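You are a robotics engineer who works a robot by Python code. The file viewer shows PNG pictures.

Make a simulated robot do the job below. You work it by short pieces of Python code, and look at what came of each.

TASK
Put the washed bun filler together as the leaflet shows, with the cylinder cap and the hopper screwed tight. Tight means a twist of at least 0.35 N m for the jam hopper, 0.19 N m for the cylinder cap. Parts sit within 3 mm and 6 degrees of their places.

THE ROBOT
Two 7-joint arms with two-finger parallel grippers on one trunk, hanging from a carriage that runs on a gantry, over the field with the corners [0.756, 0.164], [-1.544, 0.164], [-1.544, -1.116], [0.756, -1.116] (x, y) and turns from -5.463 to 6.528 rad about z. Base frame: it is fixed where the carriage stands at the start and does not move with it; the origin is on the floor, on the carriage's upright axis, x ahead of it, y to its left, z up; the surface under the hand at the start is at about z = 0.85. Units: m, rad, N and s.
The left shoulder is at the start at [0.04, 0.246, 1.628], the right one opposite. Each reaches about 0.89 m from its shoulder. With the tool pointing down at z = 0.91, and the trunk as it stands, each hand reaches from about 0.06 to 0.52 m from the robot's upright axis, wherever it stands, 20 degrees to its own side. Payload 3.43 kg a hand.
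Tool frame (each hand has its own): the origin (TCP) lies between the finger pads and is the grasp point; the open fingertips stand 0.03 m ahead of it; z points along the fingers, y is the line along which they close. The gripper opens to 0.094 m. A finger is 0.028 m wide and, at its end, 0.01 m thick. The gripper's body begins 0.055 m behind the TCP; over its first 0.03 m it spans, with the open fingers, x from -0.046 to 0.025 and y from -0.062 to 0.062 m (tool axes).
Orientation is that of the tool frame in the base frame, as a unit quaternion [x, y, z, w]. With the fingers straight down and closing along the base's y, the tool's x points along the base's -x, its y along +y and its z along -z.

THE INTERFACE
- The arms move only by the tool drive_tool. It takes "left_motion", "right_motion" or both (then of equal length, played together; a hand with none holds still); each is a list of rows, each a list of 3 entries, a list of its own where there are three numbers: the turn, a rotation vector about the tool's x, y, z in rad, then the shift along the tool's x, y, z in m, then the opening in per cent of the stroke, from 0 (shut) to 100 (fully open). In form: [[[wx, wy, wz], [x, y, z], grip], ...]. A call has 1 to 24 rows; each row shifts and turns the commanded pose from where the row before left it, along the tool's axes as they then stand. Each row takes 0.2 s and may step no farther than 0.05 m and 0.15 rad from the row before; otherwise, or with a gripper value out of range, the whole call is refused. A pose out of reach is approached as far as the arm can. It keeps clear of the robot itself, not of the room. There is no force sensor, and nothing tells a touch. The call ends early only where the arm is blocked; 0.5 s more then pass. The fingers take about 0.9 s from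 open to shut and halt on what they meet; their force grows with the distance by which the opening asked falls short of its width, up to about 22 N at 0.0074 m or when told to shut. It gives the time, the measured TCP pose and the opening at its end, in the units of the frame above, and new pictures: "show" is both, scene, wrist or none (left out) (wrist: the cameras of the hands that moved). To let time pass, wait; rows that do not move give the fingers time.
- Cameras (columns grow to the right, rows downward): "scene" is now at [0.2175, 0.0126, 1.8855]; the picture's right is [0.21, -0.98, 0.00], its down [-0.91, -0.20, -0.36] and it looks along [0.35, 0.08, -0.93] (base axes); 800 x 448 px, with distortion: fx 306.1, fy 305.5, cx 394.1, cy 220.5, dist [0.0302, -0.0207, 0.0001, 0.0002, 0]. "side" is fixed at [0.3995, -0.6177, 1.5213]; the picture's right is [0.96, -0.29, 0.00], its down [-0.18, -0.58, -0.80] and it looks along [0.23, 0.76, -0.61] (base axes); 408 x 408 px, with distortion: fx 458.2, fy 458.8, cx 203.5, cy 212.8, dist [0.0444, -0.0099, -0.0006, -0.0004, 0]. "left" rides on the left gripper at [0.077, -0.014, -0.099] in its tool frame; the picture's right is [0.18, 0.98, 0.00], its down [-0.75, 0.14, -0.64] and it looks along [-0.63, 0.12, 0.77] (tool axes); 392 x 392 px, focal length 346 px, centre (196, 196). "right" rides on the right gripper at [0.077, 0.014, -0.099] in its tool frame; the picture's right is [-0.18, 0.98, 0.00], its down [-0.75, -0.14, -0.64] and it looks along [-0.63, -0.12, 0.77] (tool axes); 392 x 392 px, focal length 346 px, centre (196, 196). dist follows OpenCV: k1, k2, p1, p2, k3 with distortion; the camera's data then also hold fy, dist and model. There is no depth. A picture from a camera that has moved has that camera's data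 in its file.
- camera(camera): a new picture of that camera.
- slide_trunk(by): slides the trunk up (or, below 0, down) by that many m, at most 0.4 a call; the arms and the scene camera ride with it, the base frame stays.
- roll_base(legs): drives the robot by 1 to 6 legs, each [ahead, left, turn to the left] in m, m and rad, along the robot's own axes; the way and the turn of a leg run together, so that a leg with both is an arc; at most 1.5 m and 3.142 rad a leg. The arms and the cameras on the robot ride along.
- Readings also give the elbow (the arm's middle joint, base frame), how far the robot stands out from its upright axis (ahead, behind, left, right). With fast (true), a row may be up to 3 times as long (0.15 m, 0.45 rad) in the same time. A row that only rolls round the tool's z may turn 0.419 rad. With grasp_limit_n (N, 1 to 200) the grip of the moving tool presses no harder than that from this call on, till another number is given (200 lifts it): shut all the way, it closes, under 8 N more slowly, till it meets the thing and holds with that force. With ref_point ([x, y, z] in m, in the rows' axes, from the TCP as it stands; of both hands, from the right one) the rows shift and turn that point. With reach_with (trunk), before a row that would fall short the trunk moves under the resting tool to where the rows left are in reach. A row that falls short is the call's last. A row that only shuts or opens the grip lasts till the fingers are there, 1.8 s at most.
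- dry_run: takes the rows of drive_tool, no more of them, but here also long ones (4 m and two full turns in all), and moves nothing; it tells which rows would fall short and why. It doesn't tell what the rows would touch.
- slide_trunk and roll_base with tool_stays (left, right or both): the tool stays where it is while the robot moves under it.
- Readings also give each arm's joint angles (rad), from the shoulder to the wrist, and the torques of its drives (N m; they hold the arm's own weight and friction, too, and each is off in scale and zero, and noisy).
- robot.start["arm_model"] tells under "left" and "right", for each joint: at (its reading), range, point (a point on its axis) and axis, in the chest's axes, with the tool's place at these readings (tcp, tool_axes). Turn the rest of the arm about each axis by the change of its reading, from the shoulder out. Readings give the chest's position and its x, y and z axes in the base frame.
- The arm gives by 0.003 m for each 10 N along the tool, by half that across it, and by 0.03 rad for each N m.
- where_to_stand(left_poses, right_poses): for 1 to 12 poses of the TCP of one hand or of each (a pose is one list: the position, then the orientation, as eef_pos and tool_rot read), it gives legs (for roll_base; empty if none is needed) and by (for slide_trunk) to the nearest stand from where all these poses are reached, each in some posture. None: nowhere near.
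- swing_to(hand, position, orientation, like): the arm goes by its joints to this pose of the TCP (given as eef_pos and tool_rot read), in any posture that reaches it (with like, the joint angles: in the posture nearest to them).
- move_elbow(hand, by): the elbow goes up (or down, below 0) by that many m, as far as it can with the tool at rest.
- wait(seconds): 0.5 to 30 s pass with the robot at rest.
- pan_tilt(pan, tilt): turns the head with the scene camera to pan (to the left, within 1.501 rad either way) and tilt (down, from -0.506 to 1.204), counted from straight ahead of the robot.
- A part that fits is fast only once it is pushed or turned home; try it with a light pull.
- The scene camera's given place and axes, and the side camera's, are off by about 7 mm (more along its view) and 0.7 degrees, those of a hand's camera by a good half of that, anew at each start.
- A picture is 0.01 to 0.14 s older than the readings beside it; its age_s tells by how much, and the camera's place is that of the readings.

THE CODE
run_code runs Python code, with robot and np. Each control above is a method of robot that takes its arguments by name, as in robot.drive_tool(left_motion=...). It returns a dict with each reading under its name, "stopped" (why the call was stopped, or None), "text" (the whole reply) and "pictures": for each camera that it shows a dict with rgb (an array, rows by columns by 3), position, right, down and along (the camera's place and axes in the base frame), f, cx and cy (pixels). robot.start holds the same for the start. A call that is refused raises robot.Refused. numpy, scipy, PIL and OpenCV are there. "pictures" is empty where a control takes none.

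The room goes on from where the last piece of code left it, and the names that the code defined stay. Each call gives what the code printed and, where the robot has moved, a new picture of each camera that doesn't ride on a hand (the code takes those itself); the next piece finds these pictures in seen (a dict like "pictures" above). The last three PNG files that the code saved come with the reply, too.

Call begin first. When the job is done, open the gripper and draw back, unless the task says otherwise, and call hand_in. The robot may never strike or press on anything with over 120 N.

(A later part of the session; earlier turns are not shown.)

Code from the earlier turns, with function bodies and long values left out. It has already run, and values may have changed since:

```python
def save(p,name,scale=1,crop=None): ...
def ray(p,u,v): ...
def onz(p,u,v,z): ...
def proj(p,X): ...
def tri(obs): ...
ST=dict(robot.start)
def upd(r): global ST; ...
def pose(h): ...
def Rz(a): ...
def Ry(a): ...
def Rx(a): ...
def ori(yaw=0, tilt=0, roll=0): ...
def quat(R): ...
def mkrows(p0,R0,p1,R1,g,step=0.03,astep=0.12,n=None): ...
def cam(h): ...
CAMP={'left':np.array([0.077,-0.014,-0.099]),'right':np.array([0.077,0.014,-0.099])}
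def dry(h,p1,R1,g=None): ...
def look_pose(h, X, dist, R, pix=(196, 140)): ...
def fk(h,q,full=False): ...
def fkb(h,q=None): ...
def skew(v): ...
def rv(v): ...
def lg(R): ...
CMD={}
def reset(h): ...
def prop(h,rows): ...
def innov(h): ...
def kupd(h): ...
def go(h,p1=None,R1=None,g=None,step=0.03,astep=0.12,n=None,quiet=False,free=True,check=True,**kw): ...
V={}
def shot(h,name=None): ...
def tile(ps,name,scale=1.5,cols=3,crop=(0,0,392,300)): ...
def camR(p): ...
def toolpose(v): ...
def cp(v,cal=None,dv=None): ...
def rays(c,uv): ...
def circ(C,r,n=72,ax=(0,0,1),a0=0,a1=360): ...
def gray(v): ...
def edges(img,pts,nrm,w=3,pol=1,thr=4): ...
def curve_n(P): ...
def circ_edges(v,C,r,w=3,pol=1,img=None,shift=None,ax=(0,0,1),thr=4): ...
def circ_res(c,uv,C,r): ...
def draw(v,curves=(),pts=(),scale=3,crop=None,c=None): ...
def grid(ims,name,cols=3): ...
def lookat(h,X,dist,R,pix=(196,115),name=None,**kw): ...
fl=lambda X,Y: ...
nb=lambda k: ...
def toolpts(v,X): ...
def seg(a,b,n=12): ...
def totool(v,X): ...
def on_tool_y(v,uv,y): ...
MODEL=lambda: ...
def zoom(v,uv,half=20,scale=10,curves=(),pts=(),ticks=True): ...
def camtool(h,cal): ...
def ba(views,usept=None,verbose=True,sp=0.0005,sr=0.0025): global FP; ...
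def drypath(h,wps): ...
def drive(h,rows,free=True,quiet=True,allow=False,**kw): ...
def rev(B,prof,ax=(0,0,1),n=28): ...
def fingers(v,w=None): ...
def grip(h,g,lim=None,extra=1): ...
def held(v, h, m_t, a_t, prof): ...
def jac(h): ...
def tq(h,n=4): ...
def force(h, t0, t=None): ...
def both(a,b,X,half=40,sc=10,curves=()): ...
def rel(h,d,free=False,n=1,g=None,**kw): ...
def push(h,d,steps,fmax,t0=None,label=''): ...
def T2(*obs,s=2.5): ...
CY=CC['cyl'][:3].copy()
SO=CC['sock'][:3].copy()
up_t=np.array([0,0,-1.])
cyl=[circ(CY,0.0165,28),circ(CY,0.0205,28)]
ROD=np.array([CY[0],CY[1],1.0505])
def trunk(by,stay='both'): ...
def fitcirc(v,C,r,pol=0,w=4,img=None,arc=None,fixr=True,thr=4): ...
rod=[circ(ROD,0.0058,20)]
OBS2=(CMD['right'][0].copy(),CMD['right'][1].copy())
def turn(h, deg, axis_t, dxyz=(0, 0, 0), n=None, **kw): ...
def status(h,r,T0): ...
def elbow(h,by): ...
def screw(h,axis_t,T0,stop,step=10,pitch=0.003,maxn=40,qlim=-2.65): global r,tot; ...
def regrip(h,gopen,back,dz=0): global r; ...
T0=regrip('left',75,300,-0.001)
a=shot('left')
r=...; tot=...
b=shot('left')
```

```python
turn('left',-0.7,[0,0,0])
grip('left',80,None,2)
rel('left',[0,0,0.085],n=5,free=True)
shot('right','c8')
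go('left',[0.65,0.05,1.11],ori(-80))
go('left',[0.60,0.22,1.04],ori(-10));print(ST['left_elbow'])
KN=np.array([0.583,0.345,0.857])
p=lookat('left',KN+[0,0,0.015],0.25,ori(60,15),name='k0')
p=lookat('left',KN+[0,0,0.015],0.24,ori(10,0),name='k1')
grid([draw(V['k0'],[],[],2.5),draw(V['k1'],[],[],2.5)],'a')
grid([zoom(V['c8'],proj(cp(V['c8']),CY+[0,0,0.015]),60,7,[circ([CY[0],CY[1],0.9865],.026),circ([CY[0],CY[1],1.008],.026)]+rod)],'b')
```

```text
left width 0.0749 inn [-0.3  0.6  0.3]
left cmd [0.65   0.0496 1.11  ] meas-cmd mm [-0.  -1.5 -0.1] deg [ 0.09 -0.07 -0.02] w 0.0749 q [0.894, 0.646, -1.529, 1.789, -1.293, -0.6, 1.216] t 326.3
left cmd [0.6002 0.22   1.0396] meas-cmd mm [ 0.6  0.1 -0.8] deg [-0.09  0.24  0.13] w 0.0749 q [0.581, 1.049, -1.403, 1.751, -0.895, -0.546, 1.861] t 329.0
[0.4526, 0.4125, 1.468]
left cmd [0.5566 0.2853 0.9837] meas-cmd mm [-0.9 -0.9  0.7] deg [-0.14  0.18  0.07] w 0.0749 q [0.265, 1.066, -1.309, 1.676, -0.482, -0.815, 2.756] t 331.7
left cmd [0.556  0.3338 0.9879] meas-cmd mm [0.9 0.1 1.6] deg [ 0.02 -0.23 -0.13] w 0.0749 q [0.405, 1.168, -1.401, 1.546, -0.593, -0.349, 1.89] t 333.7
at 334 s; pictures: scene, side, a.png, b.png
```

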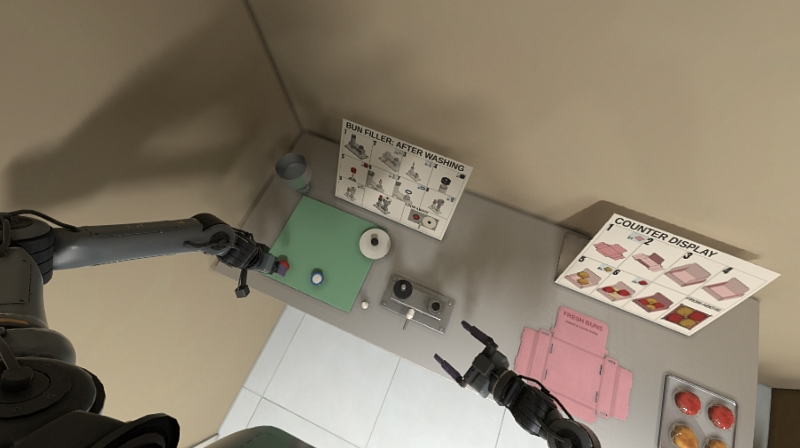

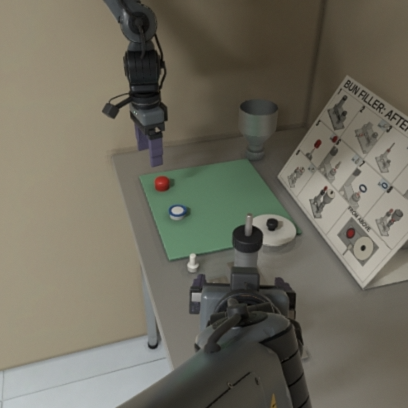

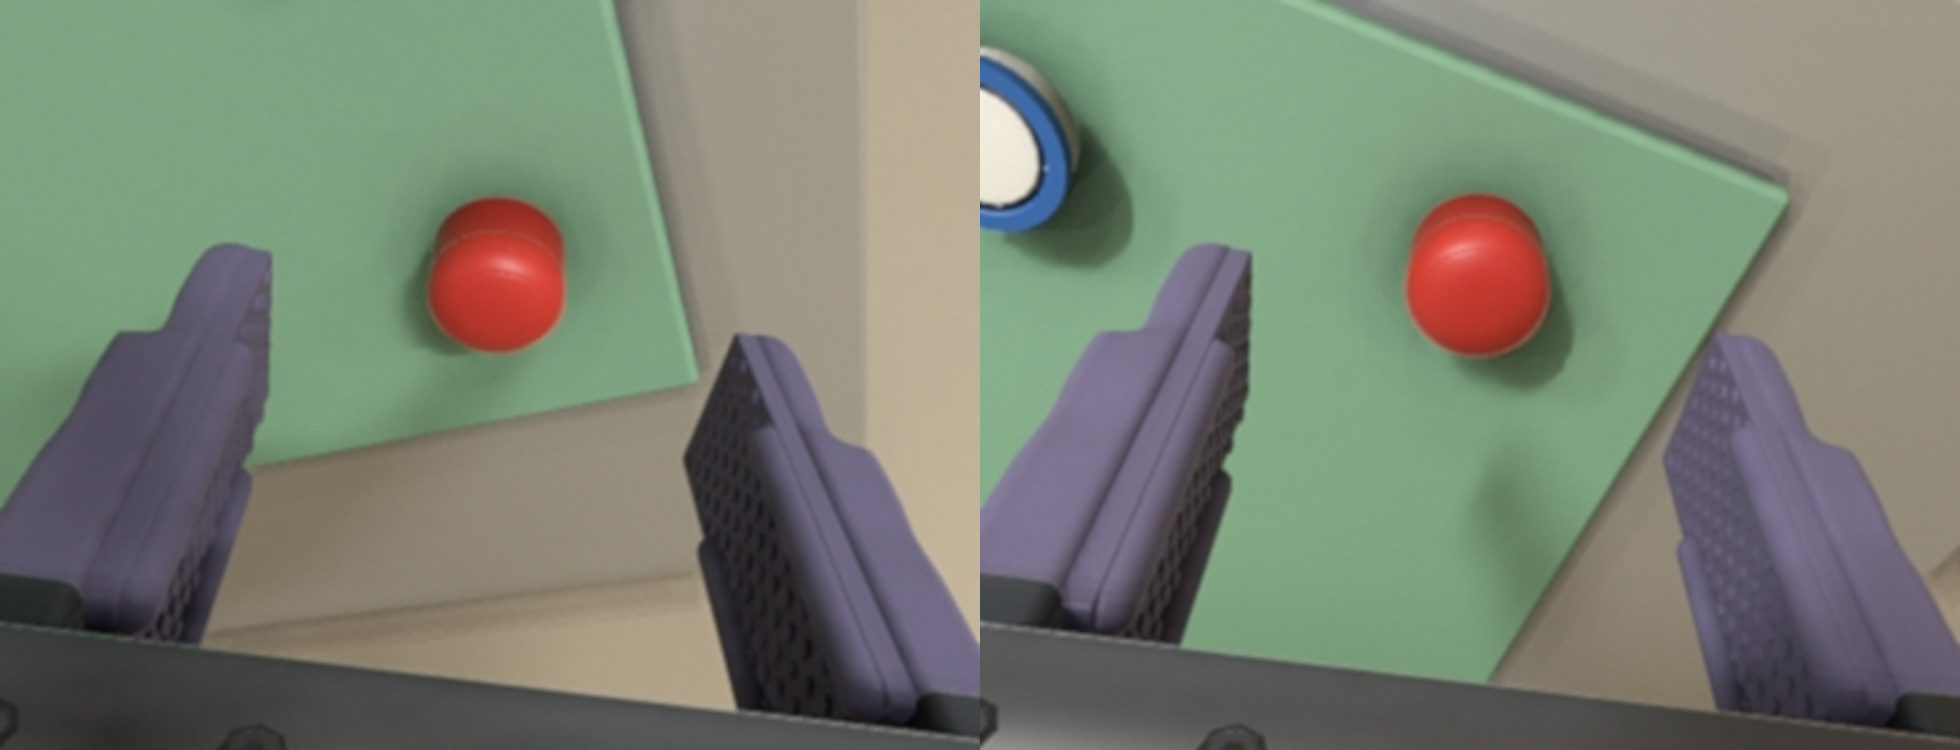

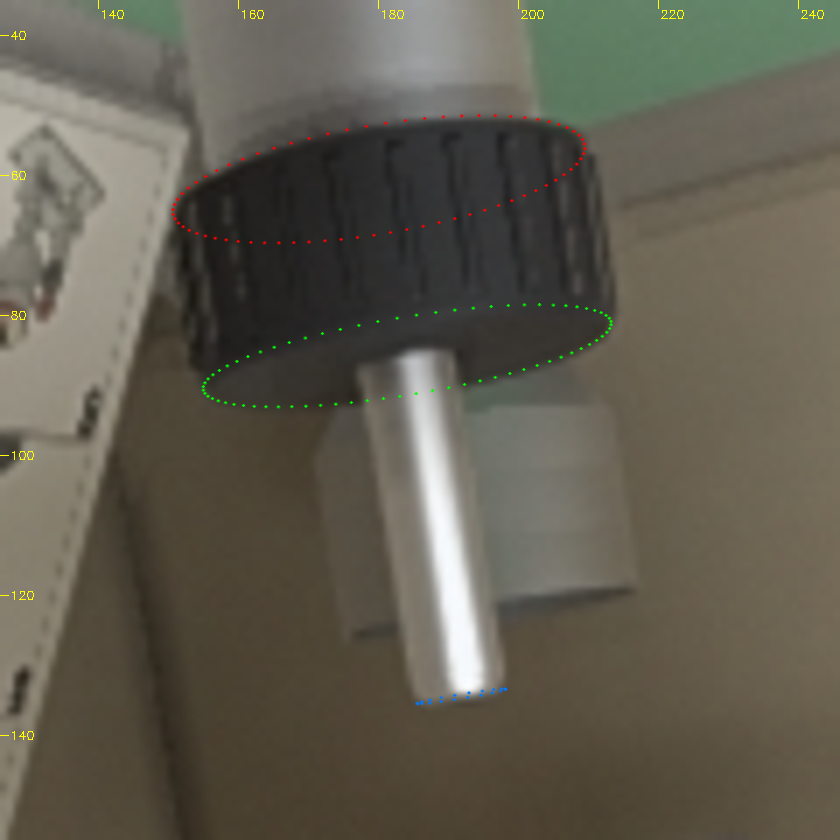

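```python
def redimg(v): a=v['rgb'].astype(float);return a[...,1]
for n in('k0','k1'):
    for z in(0.856,0.858):
        C,r_,E,sd=fitcirc(V[n],[KN[0],KN[1],z],0.019,1,w=7,img=redimg(V[n]),arc=lambda P,N:N[:,1]<-0.15,fixr=False,thr=10);print(n,C,r_,sd)
KN[:2]=C[:2]
KNP=[(0,0.019),(0.02,0.019),(0.03,0.013)]
go('left',[KN[0],KN[1],0.935],ori(10),g=62,step=0.015)
shot('left','k2')
C,r_,E,sd=fitcirc(V['k2'],[KN[0],KN[1],0.857],0.019,1,w=7,img=redimg(V['k2']),arc=lambda P,N:N[:,1]<-0.15,fixr=False,thr=10);print(C,r_,sd,totool(V['k2'],C))
grid([zoom(V[n],proj(cp(V[n]),KN+[0,0,.015]),50,6,rev([C[0],C[1],0.857],KNP)) for n in('k0','k1','k2')],'a')
```

```text
k0 [0.583  0.3472 0.856 ] 0.01900435552172568 0.051934597668235404
k0 [0.5824 0.3457 0.858 ] 0.018816694101363697 0.0519401999653907
k1 [0.585  0.3461 0.856 ] 0.019078009607816717 0.07118882805811731
k1 [0.5841 0.3457 0.858 ] 0.018912039211395584 0.07119017829815534
left cmd [0.5841 0.3457 0.9348] meas-cmd mm [-0.4  0.1 -0.5] deg [-0.09 -0.24 -0.13] w 0.0591 q [0.449, 0.997, -1.45, 1.246, -0.562, -0.241, 1.815] t 335.1
[0.5841 0.3466 0.857 ] 0.01905654900379564 0.07483995174549873 [-0.0001  0.001   0.0777]
at 335 s; pictures: scene, side, a.png
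```

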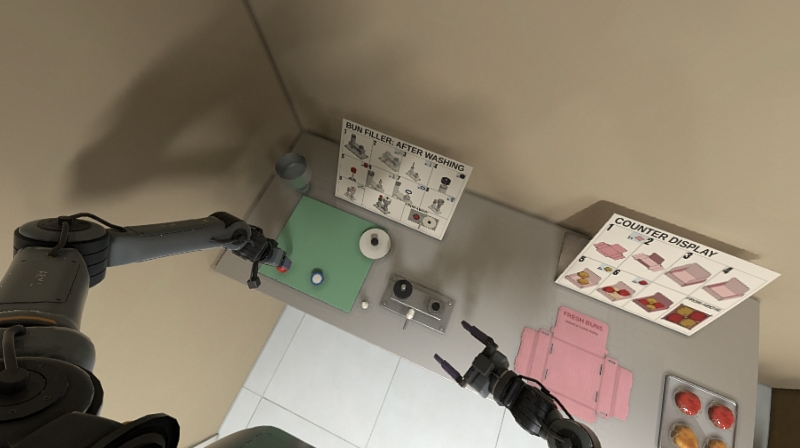

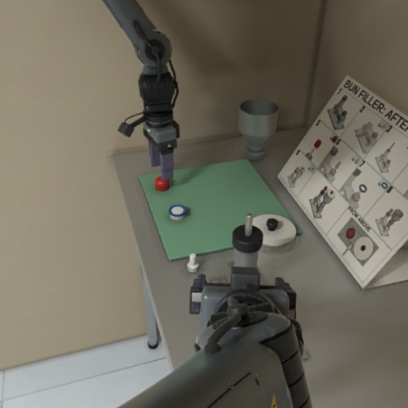

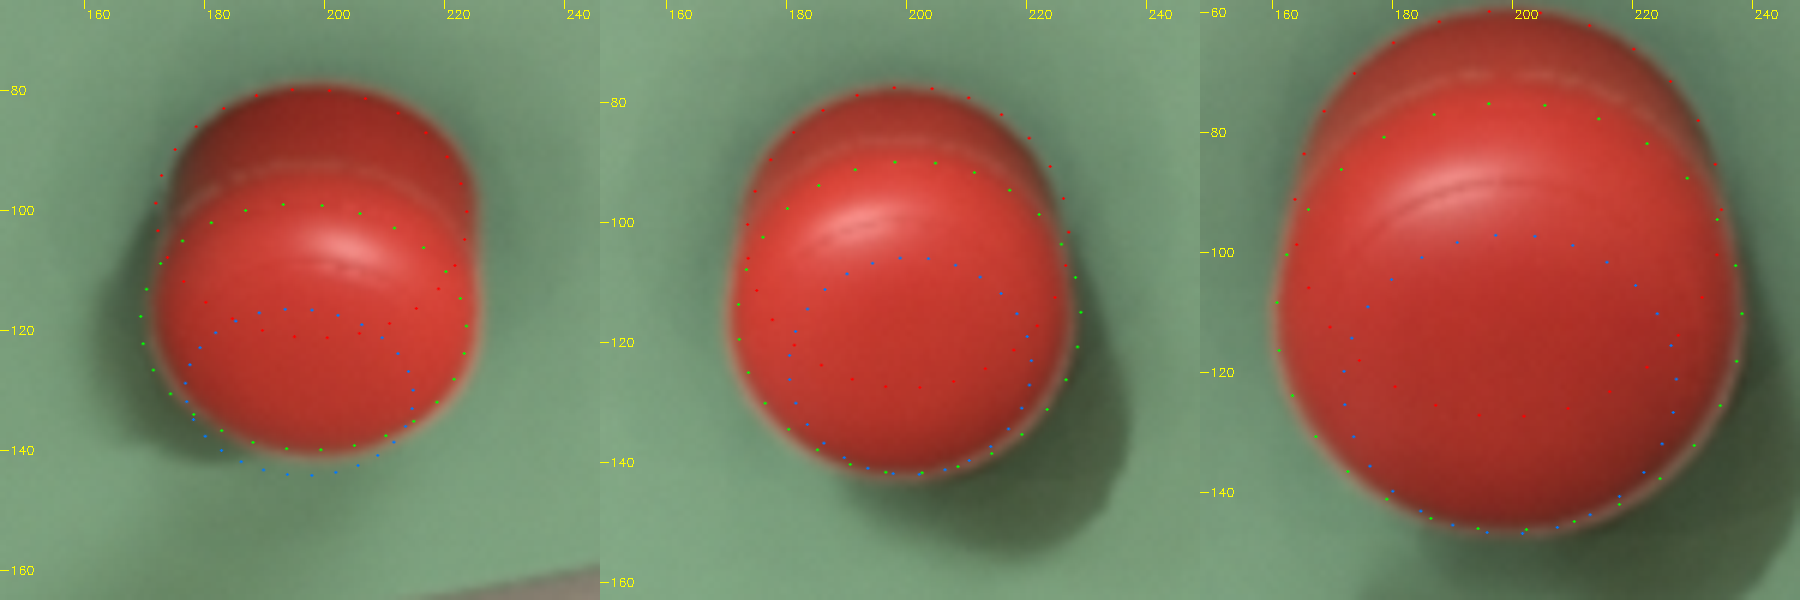

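```python
KNP=[(0,0.019),(0.021,0.019),(0.027,0.014)]
go('left',[0.5840,0.3465,0.90],ori(10),g=55,step=0.012)
go('left',[0.5840,0.3465,0.8925],ori(10),step=0.004,free=False)
grip('left',0,6,4);grip('left',0,200,2)
zg=CMD['left'][0][2]
go('left',[0.584,0.3465,0.93],step=0.012)
shot('left','k3')
C,r_,E,sd=fitcirc(V['k3'],toolpts(V['k3'],[0,0,zg-0.857]),0.019,1,w=7,img=redimg(V['k3']),arc=lambda P,N:N[:,1]<-0.3,fixr=False,thr=10);kn_t=totool(V['k3'],C);print(r_,sd,kn_t)
go('left',[0.60,0.22,1.06],ori(-10))
go('left',[0.64,0.05,1.115],ori(-25))
Rk=ori(-30)
go('left',np.array([0.6512,-0.0560,1.0505+0.025])-Rk@kn_t,Rk)
go('right',*OBS2)
go('left',np.array([0.6512,-0.0560,1.0505+0.005])-Rk@kn_t,Rk,step=0.007)
shot('left','k4');shot('right','k5')
cv=rod+[circ([CY[0],CY[1],1.008],.026),circ([CY[0],CY[1],1.008],.0058)]+held(V['k4'],'left',kn_t,up_t,KNP)
grid([zoom(V[n],proj(cp(V[n]),ROD+[0,0,-0.005]),60,7,c) for c in(cv,()) for n in('k4','k5')],'a',2)
```

```text
left cmd [0.5838 0.3465 0.9002] meas-cmd mm [-0.7 -0.2  0.6] deg [ 0.23  0.02 -0.13] w 0.0517 q [0.429, 0.887, -1.457, 1.066, -0.525, -0.192, 1.766] t 336.2
left cmd [0.584  0.3465 0.8925] meas-cmd mm [-0.1 -0.4 -0.2] deg [ 0.23  0.02 -0.13] w 0.0517 q [0.428, 0.862, -1.459, 1.023, -0.518, -0.176, 1.754] t 337.1
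left width 0.0373 inn [-0.1 -0.7 -0.3]
left width 0.0371 inn [-0.1 -0.7 -0.3]
left cmd [0.584  0.3466 0.9301] meas-cmd mm [0.1 0.5 0.4] deg [ 0.24 -0.09 -0.13] w 0.0371 q [0.433, 0.981, -1.426, 1.222, -0.569, -0.246, 1.799] t 341.5
0.018961108952906255 0.1979527337686149 [0.0002 0.0004 0.0355]
left cmd [0.5998 0.2202 1.0604] meas-cmd mm [-0.7  0.3  1.1] deg [-0.11  0.01  0.13] w 0.0371 q [0.602, 1.079, -1.398, 1.808, -0.93, -0.55, 1.899] t 343.4
left cmd [0.6399 0.0497 1.115 ] meas-cmd mm [-0.5 -0.7  0.2] deg [ 0.09 -0.14  0.29] w 0.0371 q [0.915, 0.66, -1.564, 1.833, -1.292, -0.597, 2.222] t 345.3
left cmd [ 0.6515 -0.0566  1.1107] meas-cmd mm [ 0.7 -0.2 -0.5] deg [ 0.11 -0.03 -0.02] w 0.0371 q [1.031, 0.335, -1.709, 1.646, -1.283, -0.529, 2.313] t 346.5
right cmd [ 0.5902 -0.186   1.0742] meas-cmd mm [-0.1  0.9 -1.2] deg [ 0.08 -0.02 -0.05] w 0.094 q [-0.068, 0.763, -0.887, 1.756, -0.342, 0.012, 0.262] t 347.3
left cmd [ 0.6514 -0.0563  1.0911] meas-cmd mm [0.7 0.6 0.3] deg [0.14 0.08 0.09] w 0.0371 q [1.005, 0.326, -1.723, 1.595, -1.232, -0.541, 2.262] t 348.3
at 348 s; pictures: scene, side, a.png
```

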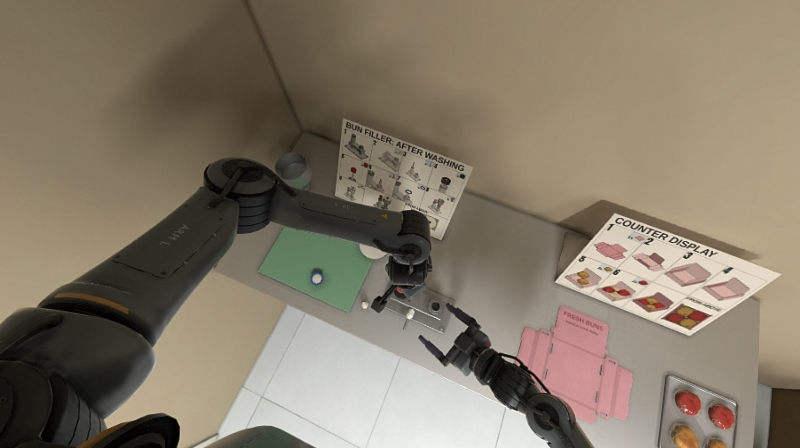

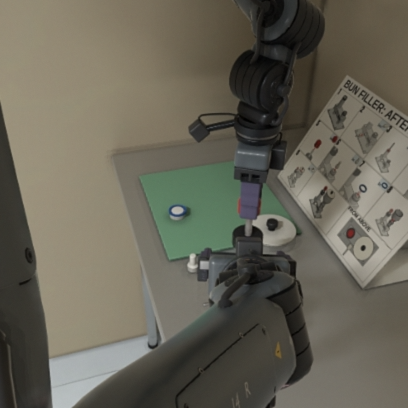

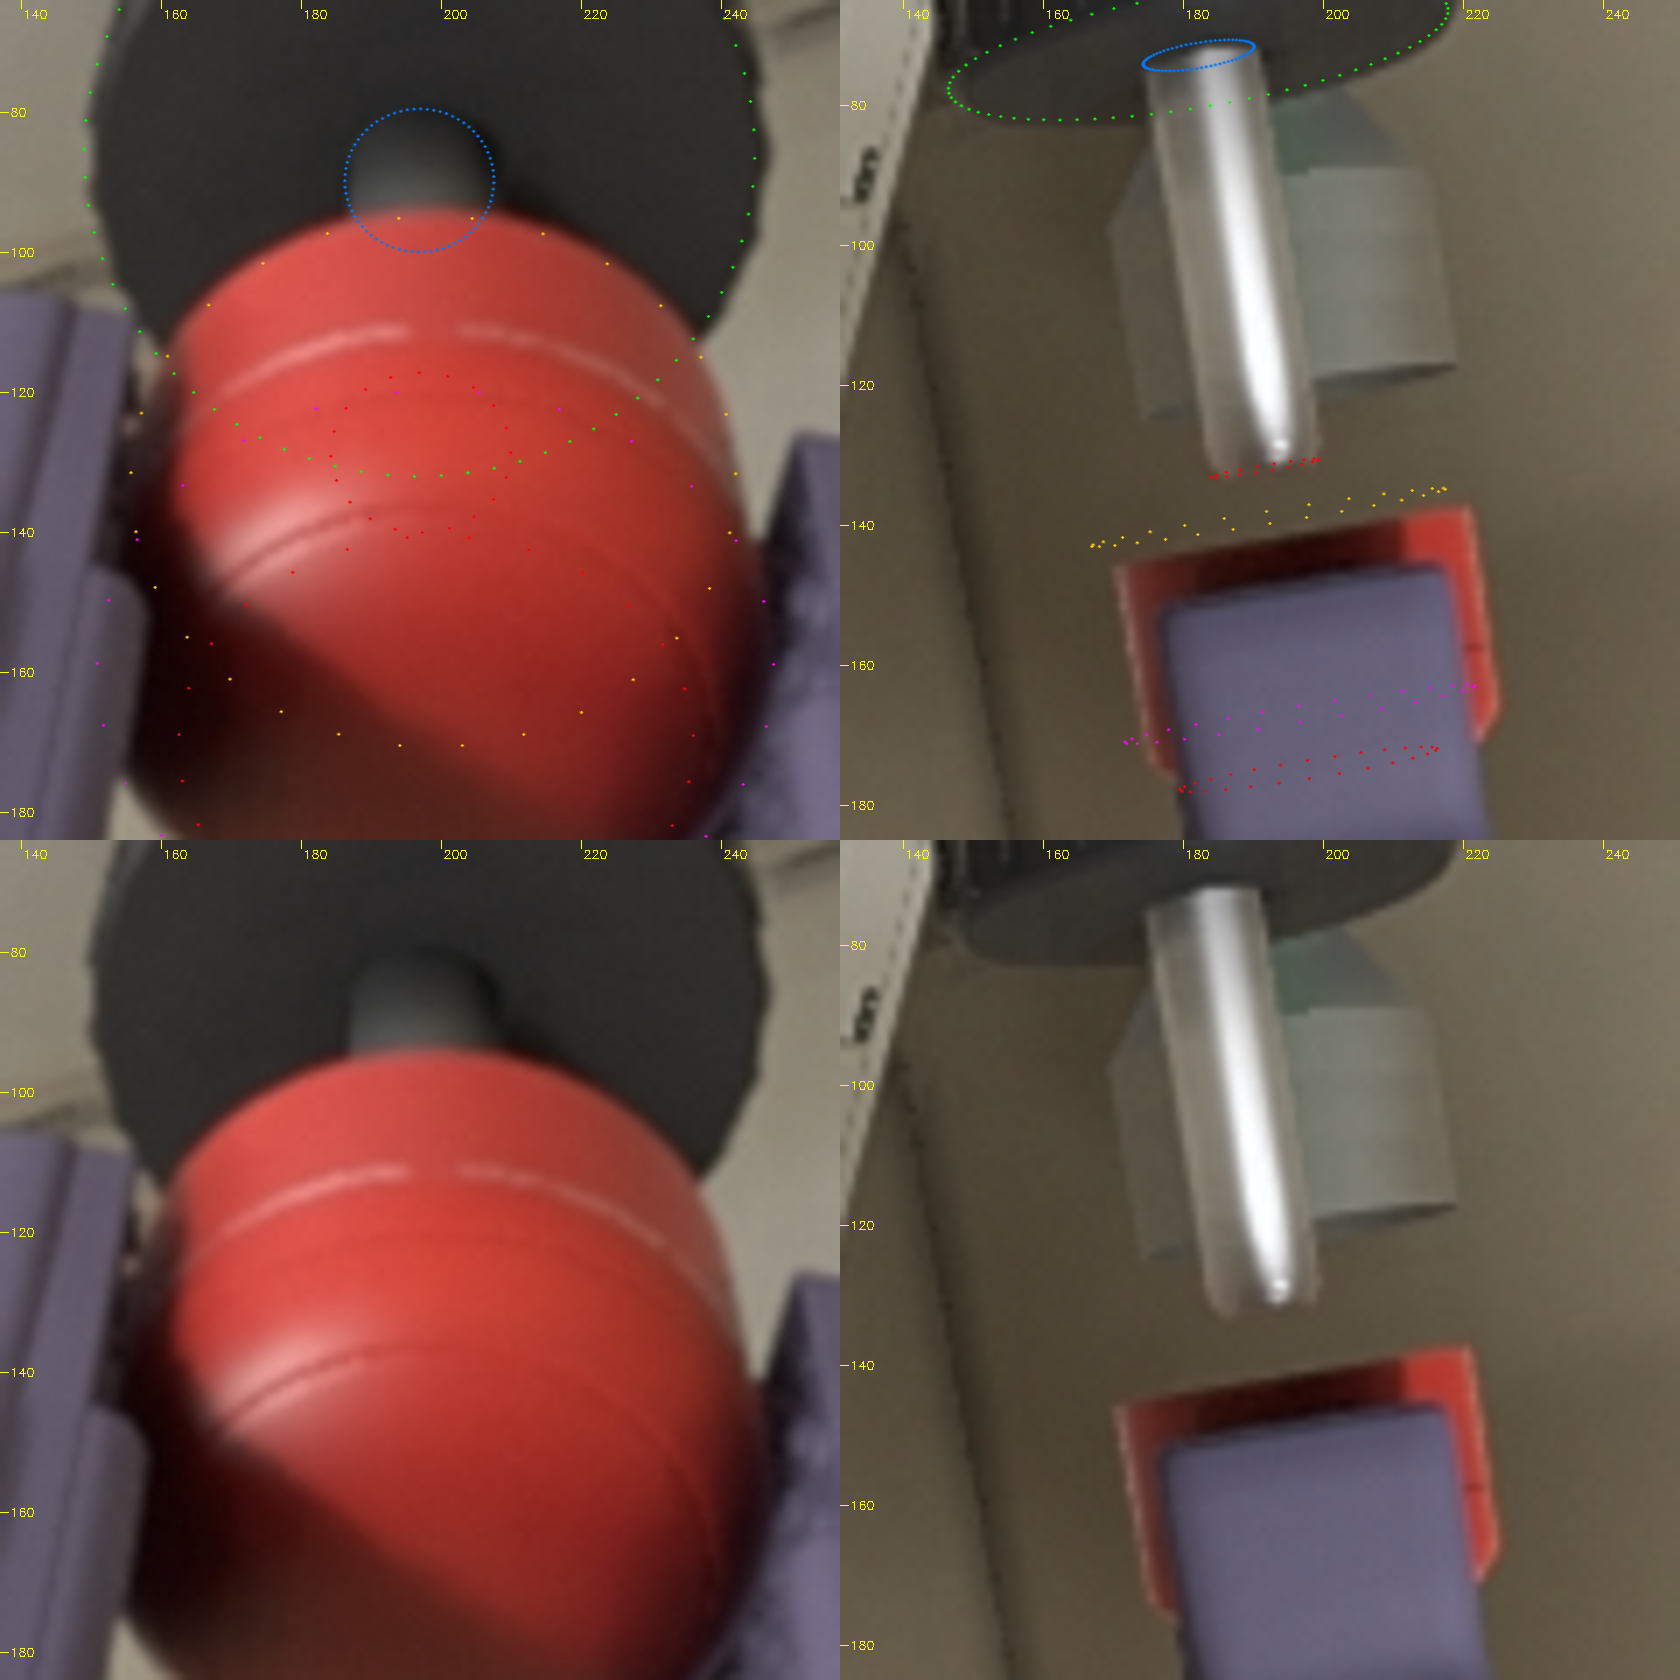

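```python
rel('left',[0.0019,-0.0007,-0.005],n=2)
shot('left','k4');shot('right','k5')
grid([zoom(V['k4'],proj(cp(V['k4']),ROD+[0,0,-0.015]),60,7,cv[:0]+[circ([CY[0],CY[1],1.008],.026)]),zoom(V['k5'],proj(cp(V['k5']),ROD+[0,0,-0.01]),42,10)],'a',2)
print(CMD['left'][0],pose('left')[0])
```

```text
[ 0.6533 -0.057   1.0861] [ 0.6539 -0.0567  1.0864]
at 349 s; pictures: scene, side, a.png
```

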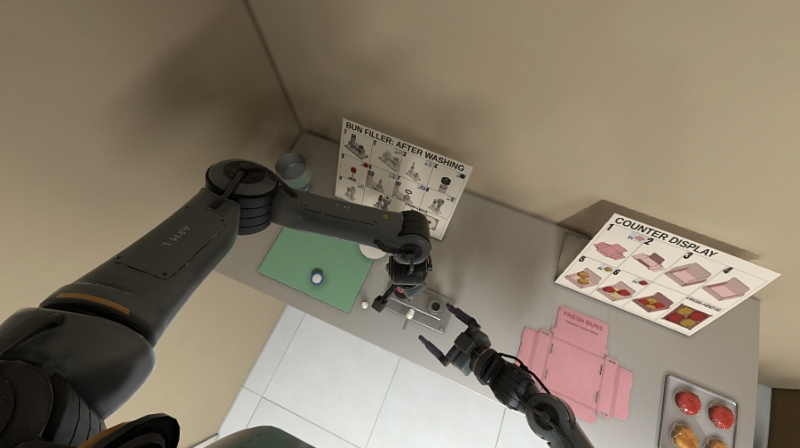

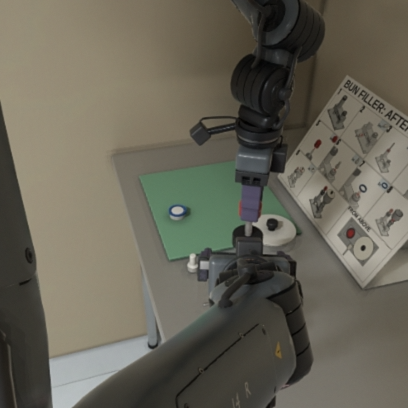

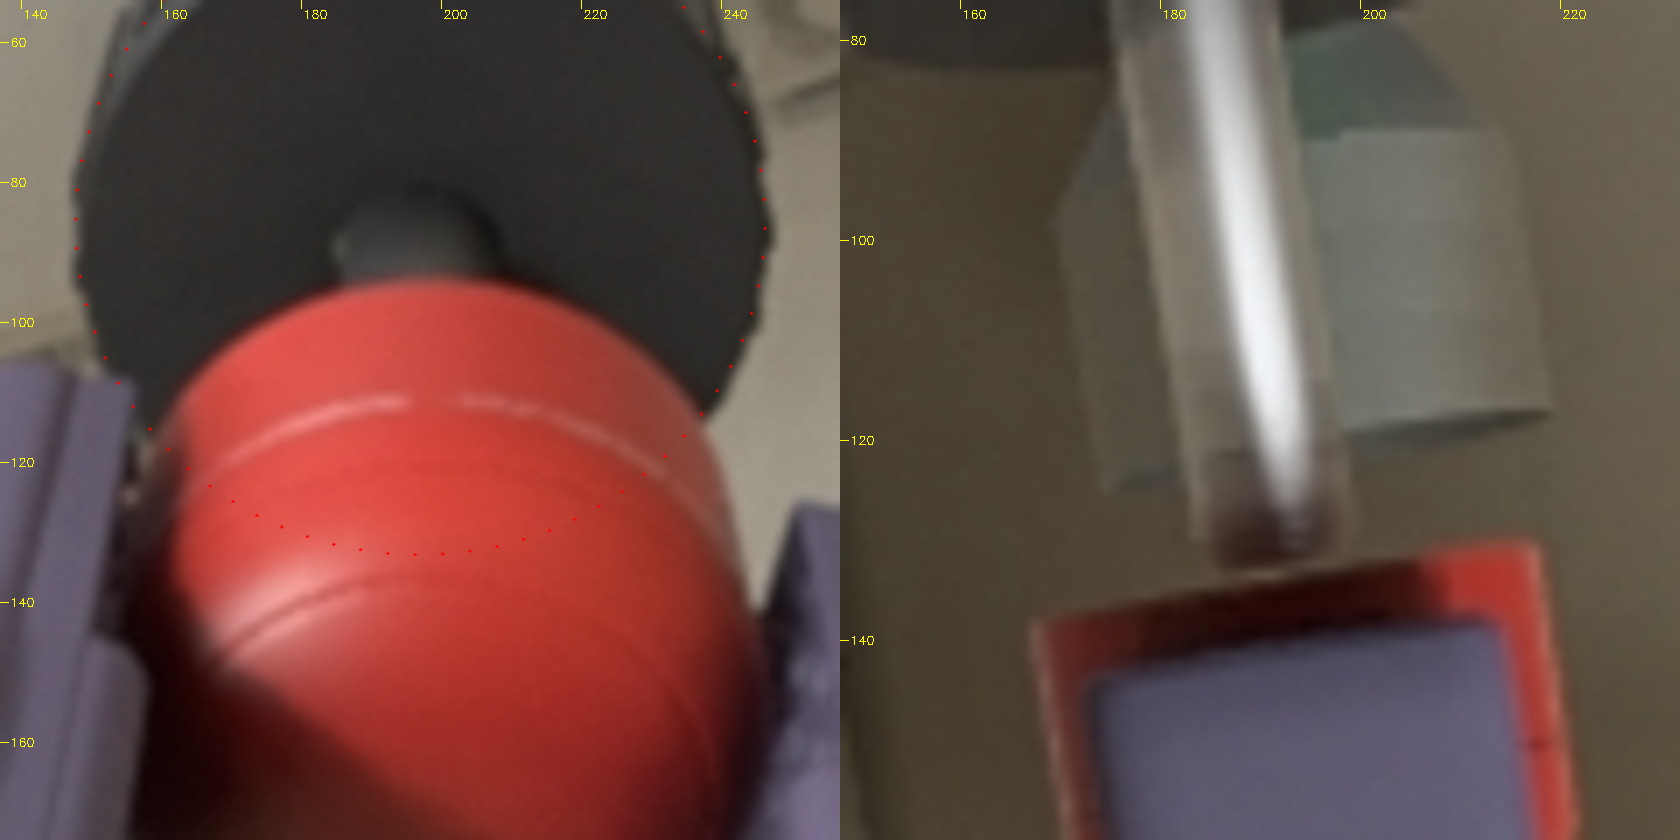

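```python
rel('left',[0.0001,-0.0003,0])
T0=tq('left');ims=[]
for i in range(16):
    F=push('left',[0,0,-0.0015],1,25,T0)
    if i>=7: ims.append(zoom(shot('right'),(190,122),40,4))
    if F[2]<-25: break
grid(ims,'a',5)
```

```text
0 cmd [ 0.6534 -0.0573  1.0846] inn [0.4 0.5 0.5] F [ 0.3 -0.3 -0.7] w 0.0371
0 cmd [ 0.6534 -0.0573  1.0831] inn [0.3 0.5 0.3] F [-0.  -0.4 -1.2] w 0.0371
0 cmd [ 0.6534 -0.0573  1.0816] inn [-0.3 -0.1  0.6] F [ 0.3 -0.5 -1.1] w 0.0371
0 cmd [ 0.6534 -0.0573  1.0801] inn [-0.4  0.3  0.6] F [ 0.2 -0.4 -1.5] w 0.0371
0 cmd [ 0.6534 -0.0573  1.0786] inn [-0.6  0.   0.6] F [-0.  -0.5 -1. ] w 0.0371
0 cmd [ 0.6534 -0.0573  1.0771] inn [-0.1  0.1  0.6] F [ 0.  -0.5 -1.3] w 0.0371
0 cmd [ 0.6534 -0.0573  1.0756] inn [0.4 1.5 0.1] F [ 0.2 -0.5 -1.6] w 0.0371
0 cmd [ 0.6534 -0.0573  1.0741] inn [ 0.4  0.8 -0.1] F [-0.  -0.4 -1.6] w 0.0371
0 cmd [ 0.6534 -0.0573  1.0726] inn [-0.6 -0.1 -1.2] F [ 0.1 -0.4 -1.3] w 0.0371
0 cmd [ 0.6534 -0.0573  1.0711] inn [-0.1 -0.5  0.5] F [-0.1 -0.5 -0.8] w 0.0371
0 cmd [ 0.6534 -0.0573  1.0696] inn [ 0.1 -0.6  1.9] F [ 0.2 -0.7 -3.8] w 0.0371
0 cmd [ 0.6534 -0.0573  1.0681] inn [ 0.3 -0.7  3.4] F [ 1.3 -1.1 -7.3] w 0.0371
0 cmd [ 0.6534 -0.0573  1.0666] inn [ 0.4 -0.8  4.9] F [  2.7  -2.  -12.9] w 0.0371
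0 cmd [ 0.6534 -0.0573  1.0651] inn [ 0.4 -0.8  6.4] F [  3.4  -2.5 -15.6] w 0.0371
0 cmd [ 0.6534 -0.0573  1.0636] inn [-0.4  0.3  7. ] F [  4.9  -3.9 -21.2] w 0.0371
0 cmd [ 0.6534 -0.0573  1.0621] inn [ 1.4 -0.6  6. ] F [  3.8  -1.6 -19.6] w 0.0374
at 359 s; pictures: scene, side, a.png
```

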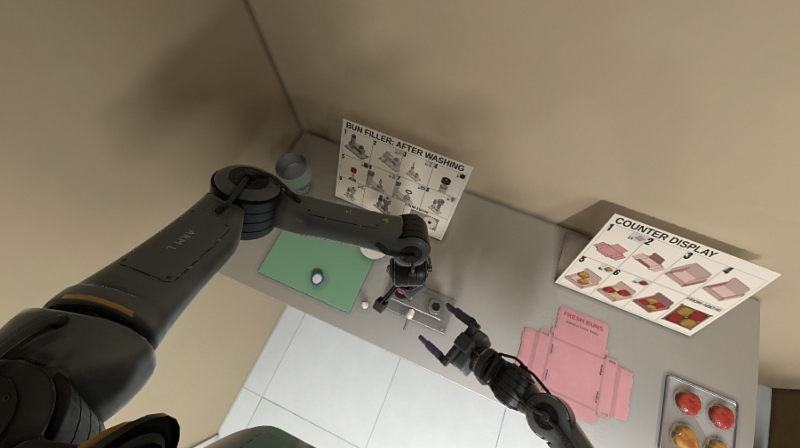

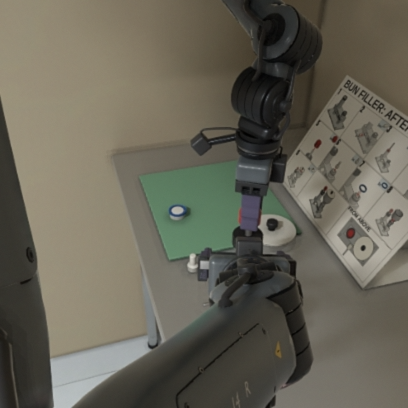

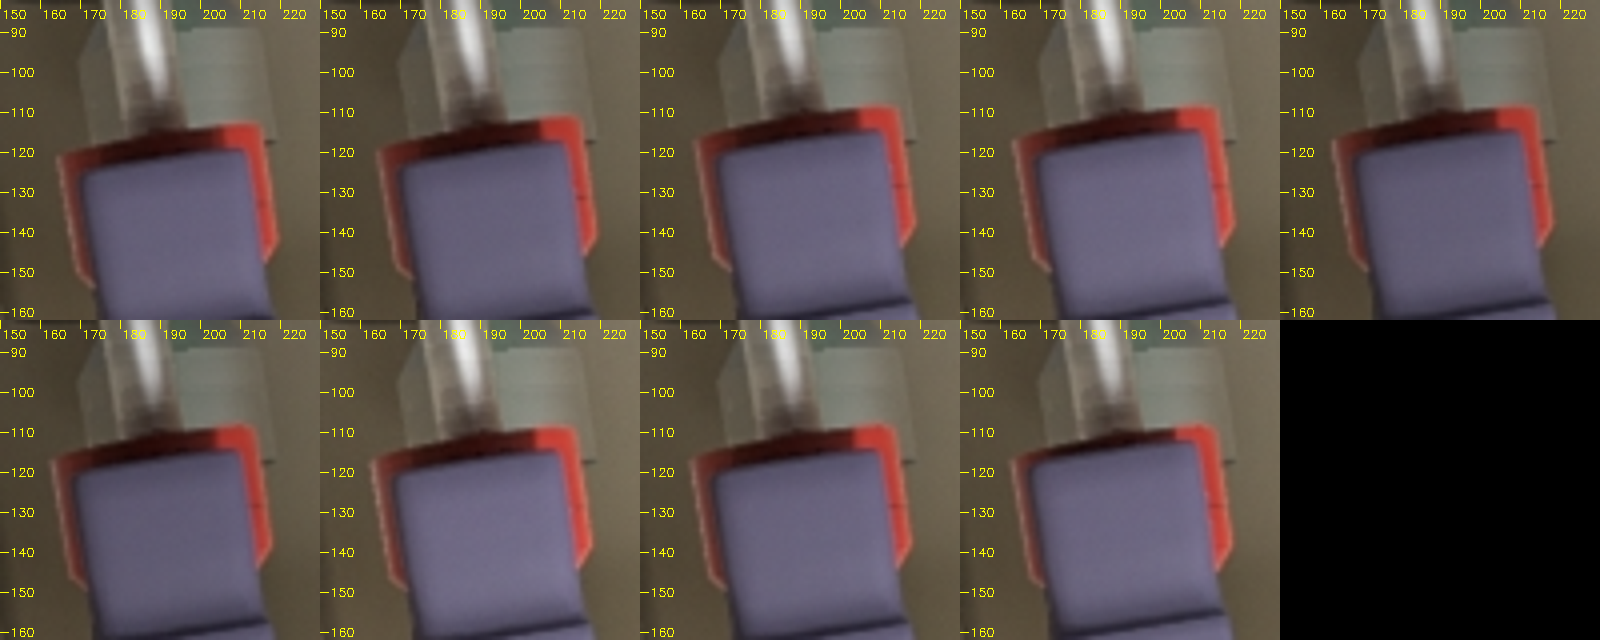

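```python
r=rel('left',[0,0,0.007],n=2);status('left',r,T0);a=shot('right')
ims=[zoom(a,(190,115),50,5)]
for i in range(3):
    r=rel('left',[0,0,0.006],n=2);status('left',r,T0);ims.append(zoom(shot('right'),(190,115),50,5))
grid(ims,'a',4)
```

```text
z 1.0700 cmdz 1.0691 inn [-0.   2.   0.9] rot [-0.1  0.1 -0. ] F [-0.2 -0.  -0.6] t7 0.06 q7 2.194 w 0.0372
z 1.0760 cmdz 1.0751 inn [-1.1  0.9  0.9] rot [-0.1  0.1 -0. ] F [-0.1  0.3  0.4] t7 -0.03 q7 2.211 w 0.0372
z 1.0821 cmdz 1.0811 inn [-1.6  0.2  1. ] rot [ 0.1 -0.  -0. ] F [-0.   0.1  0.2] t7 0.00 q7 2.225 w 0.0372
z 1.0860 cmdz 1.0871 inn [-1.2  0.7 -1.1] rot [-0.  -0.   0.1] F [-0.4  0.6  2.3] t7 0.08 q7 2.241 w 0.0372
at 362 s; pictures: scene, side, a.png
```

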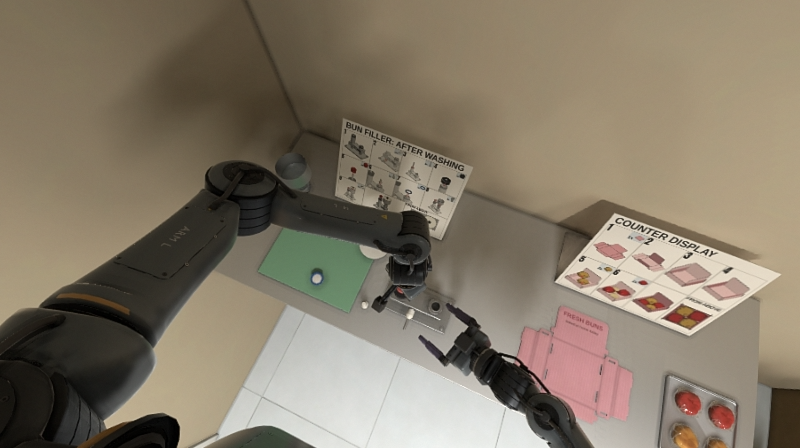

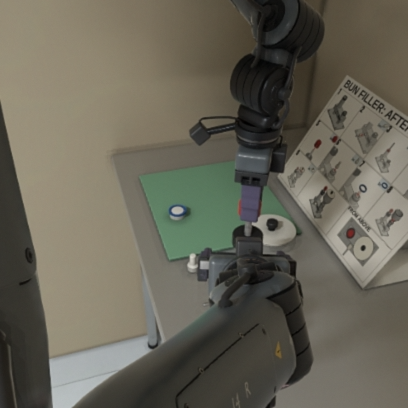

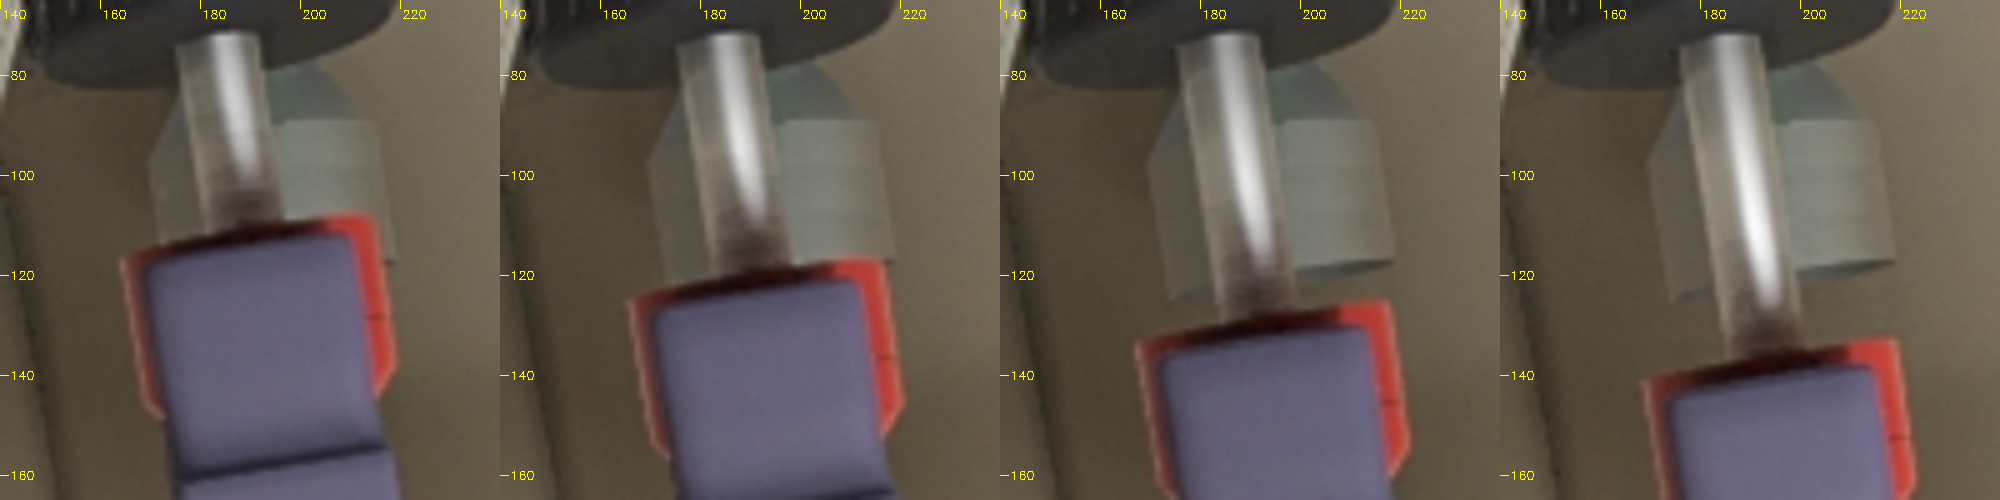

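```python
rel('left',[-0.0003,0,-0.016],n=4)
push('left',[0,0,-0.0015],6,10,T0)
rel('left',[0,0,0.003])
grip('left',65,None,2)
rel('left',[0,0,0.05],n=4,free=True)
shot('right','k6')
kb=np.array([CY[0],CY[1],1.0355])
grid([zoom(V['k6'],proj(cp(V['k6']),ROD+[0,0,-0.01]),70,6,rev(kb,KNP)+[circ([CY[0],CY[1],1.008],.026)])],'a')
```

```text
0 cmd [ 0.6531 -0.0573  1.0696] inn [-1.3  0.4  0. ] F [ 0.1 -0.2 -0.4] w 0.0372
1 cmd [ 0.6531 -0.0573  1.0681] inn [1.1 0.4 1.9] F [ 0.2 -0.4 -1.9] w 0.0372
2 cmd [ 0.6531 -0.0573  1.0666] inn [1.5 0.3 3.3] F [ 0.7 -0.6 -6.3] w 0.0372
3 cmd [ 0.6531 -0.0573  1.0651] inn [1.6 0.1 4.8] F [  1.6  -1.1 -10.1] w 0.0372
left width 0.0611 inn [ 0.6 -0.2  1. ]
at 368 s; pictures: scene, side, a.png
```

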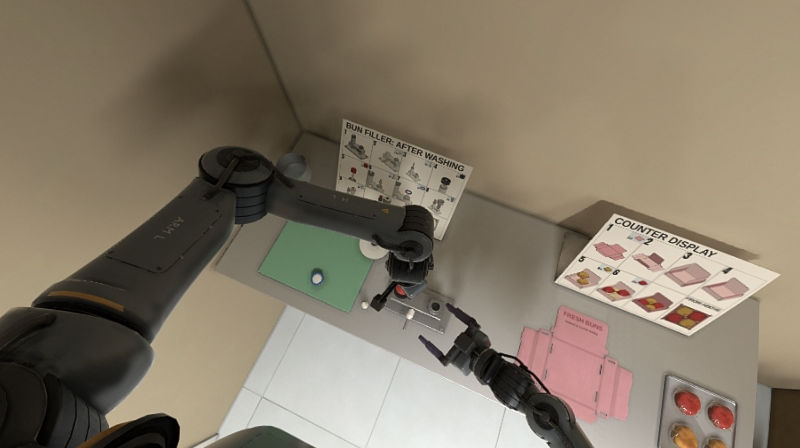

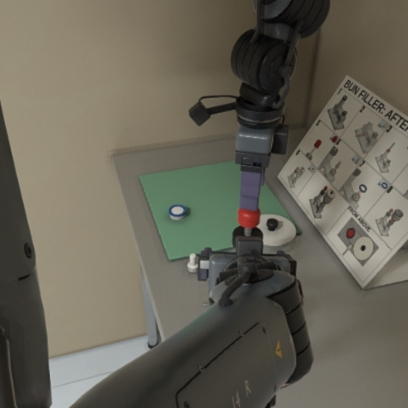

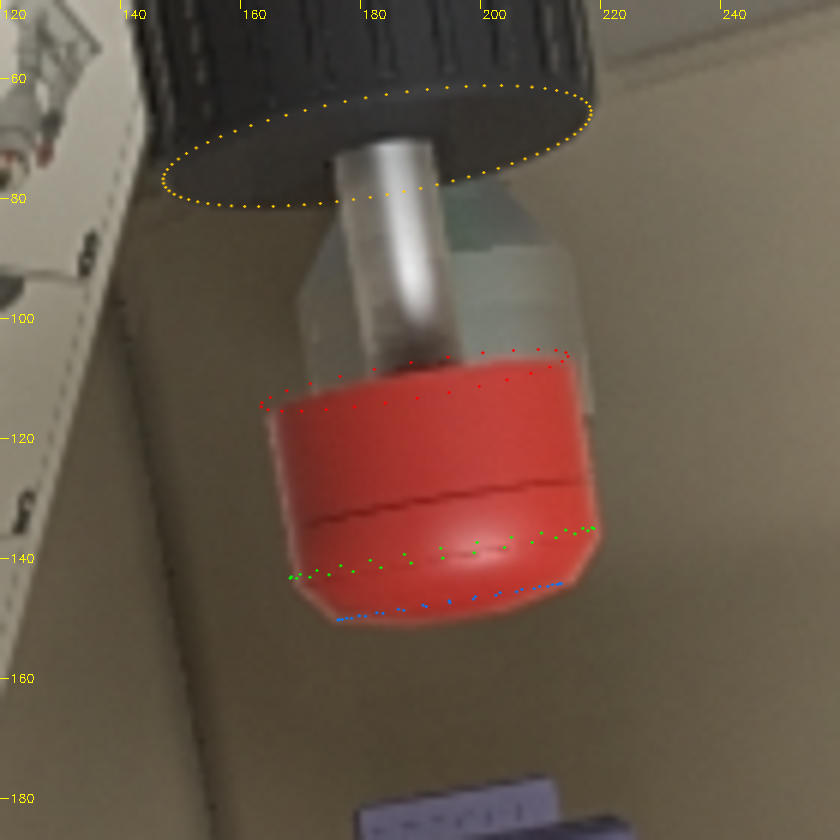

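```python
R=ori(72,48);t=look_pose('right',SO+[0,0,0.005],0.27,R,(196,115));print(t,t+R@CAMP['right'])
go('right',[0.56,-0.29,1.05],R)
go('right',t,R);OBS3=(t,R)
go('left',[0.62,0.06,1.12],ori(-40))
VA=np.array([0.581,0.044,0.85])
go('left',[0.55,0.10,1.03],ori(-40,10),g=50)
lookat('left',VA+[0,0,0.02],0.21,ori(-20,25),name='v0')
lookat('left',VA+[0,0,0.02],0.21,ori(-75,15),name='v1')
grid([draw(V['v0'],[],[],2.5),draw(V['v1'],[],[],2.5)],'a')
```

```text
[ 0.601  -0.2851  1.0235] [ 0.5491 -0.3998  1.0326]
right cmd [ 0.5605 -0.2903  1.0499] meas-cmd mm [ 1.4 -0.8 -0.2] deg [ 0.03  0.02 -0.08] w 0.094 q [-0.127, 0.963, -0.855, 1.77, -0.375, 0.035, 0.269] t 369.4
right cmd [ 0.6011 -0.2852  1.0237] meas-cmd mm [ 0.4 -0.4  0.6] deg [ 0.05 -0.09 -0.02] w 0.094 q [-0.012, 0.855, -0.874, 1.6, -0.452, 0.07, 0.244] t 370.2
left cmd [0.6205 0.0601 1.1202] meas-cmd mm [1.3 0.2 0.4] deg [ 0.11 -0.04 -0.24] w 0.0611 q [1.07, 0.691, -1.794, 1.93, -1.173, -0.546, 2.039] t 371.7
left cmd [0.5496 0.0997 1.0302] meas-cmd mm [-1.1 -0.9  0.3] deg [-0.    0.35 -0.16] w 0.047 q [0.833, 0.894, -1.974, 1.918, -0.454, -0.716, 1.492] t 373.2
left cmd [0.5313 0.0586 0.9437] meas-cmd mm [0.4 1.3 0.1] deg [0.18 0.23 0.21] w 0.047 q [0.539, 0.686, -2.068, 1.613, 0.333, -0.771, 1.37] t 374.5
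left cmd [0.5673 0.0796 0.9517] meas-cmd mm [-0.7 -0.6  0.7] deg [-0.17  0.06 -0.09] w 0.047 q [0.855, 0.691, -2.154, 1.574, -0.244, -0.375, 0.894] t 376.9
at 377 s; pictures: scene, side, a.png
```

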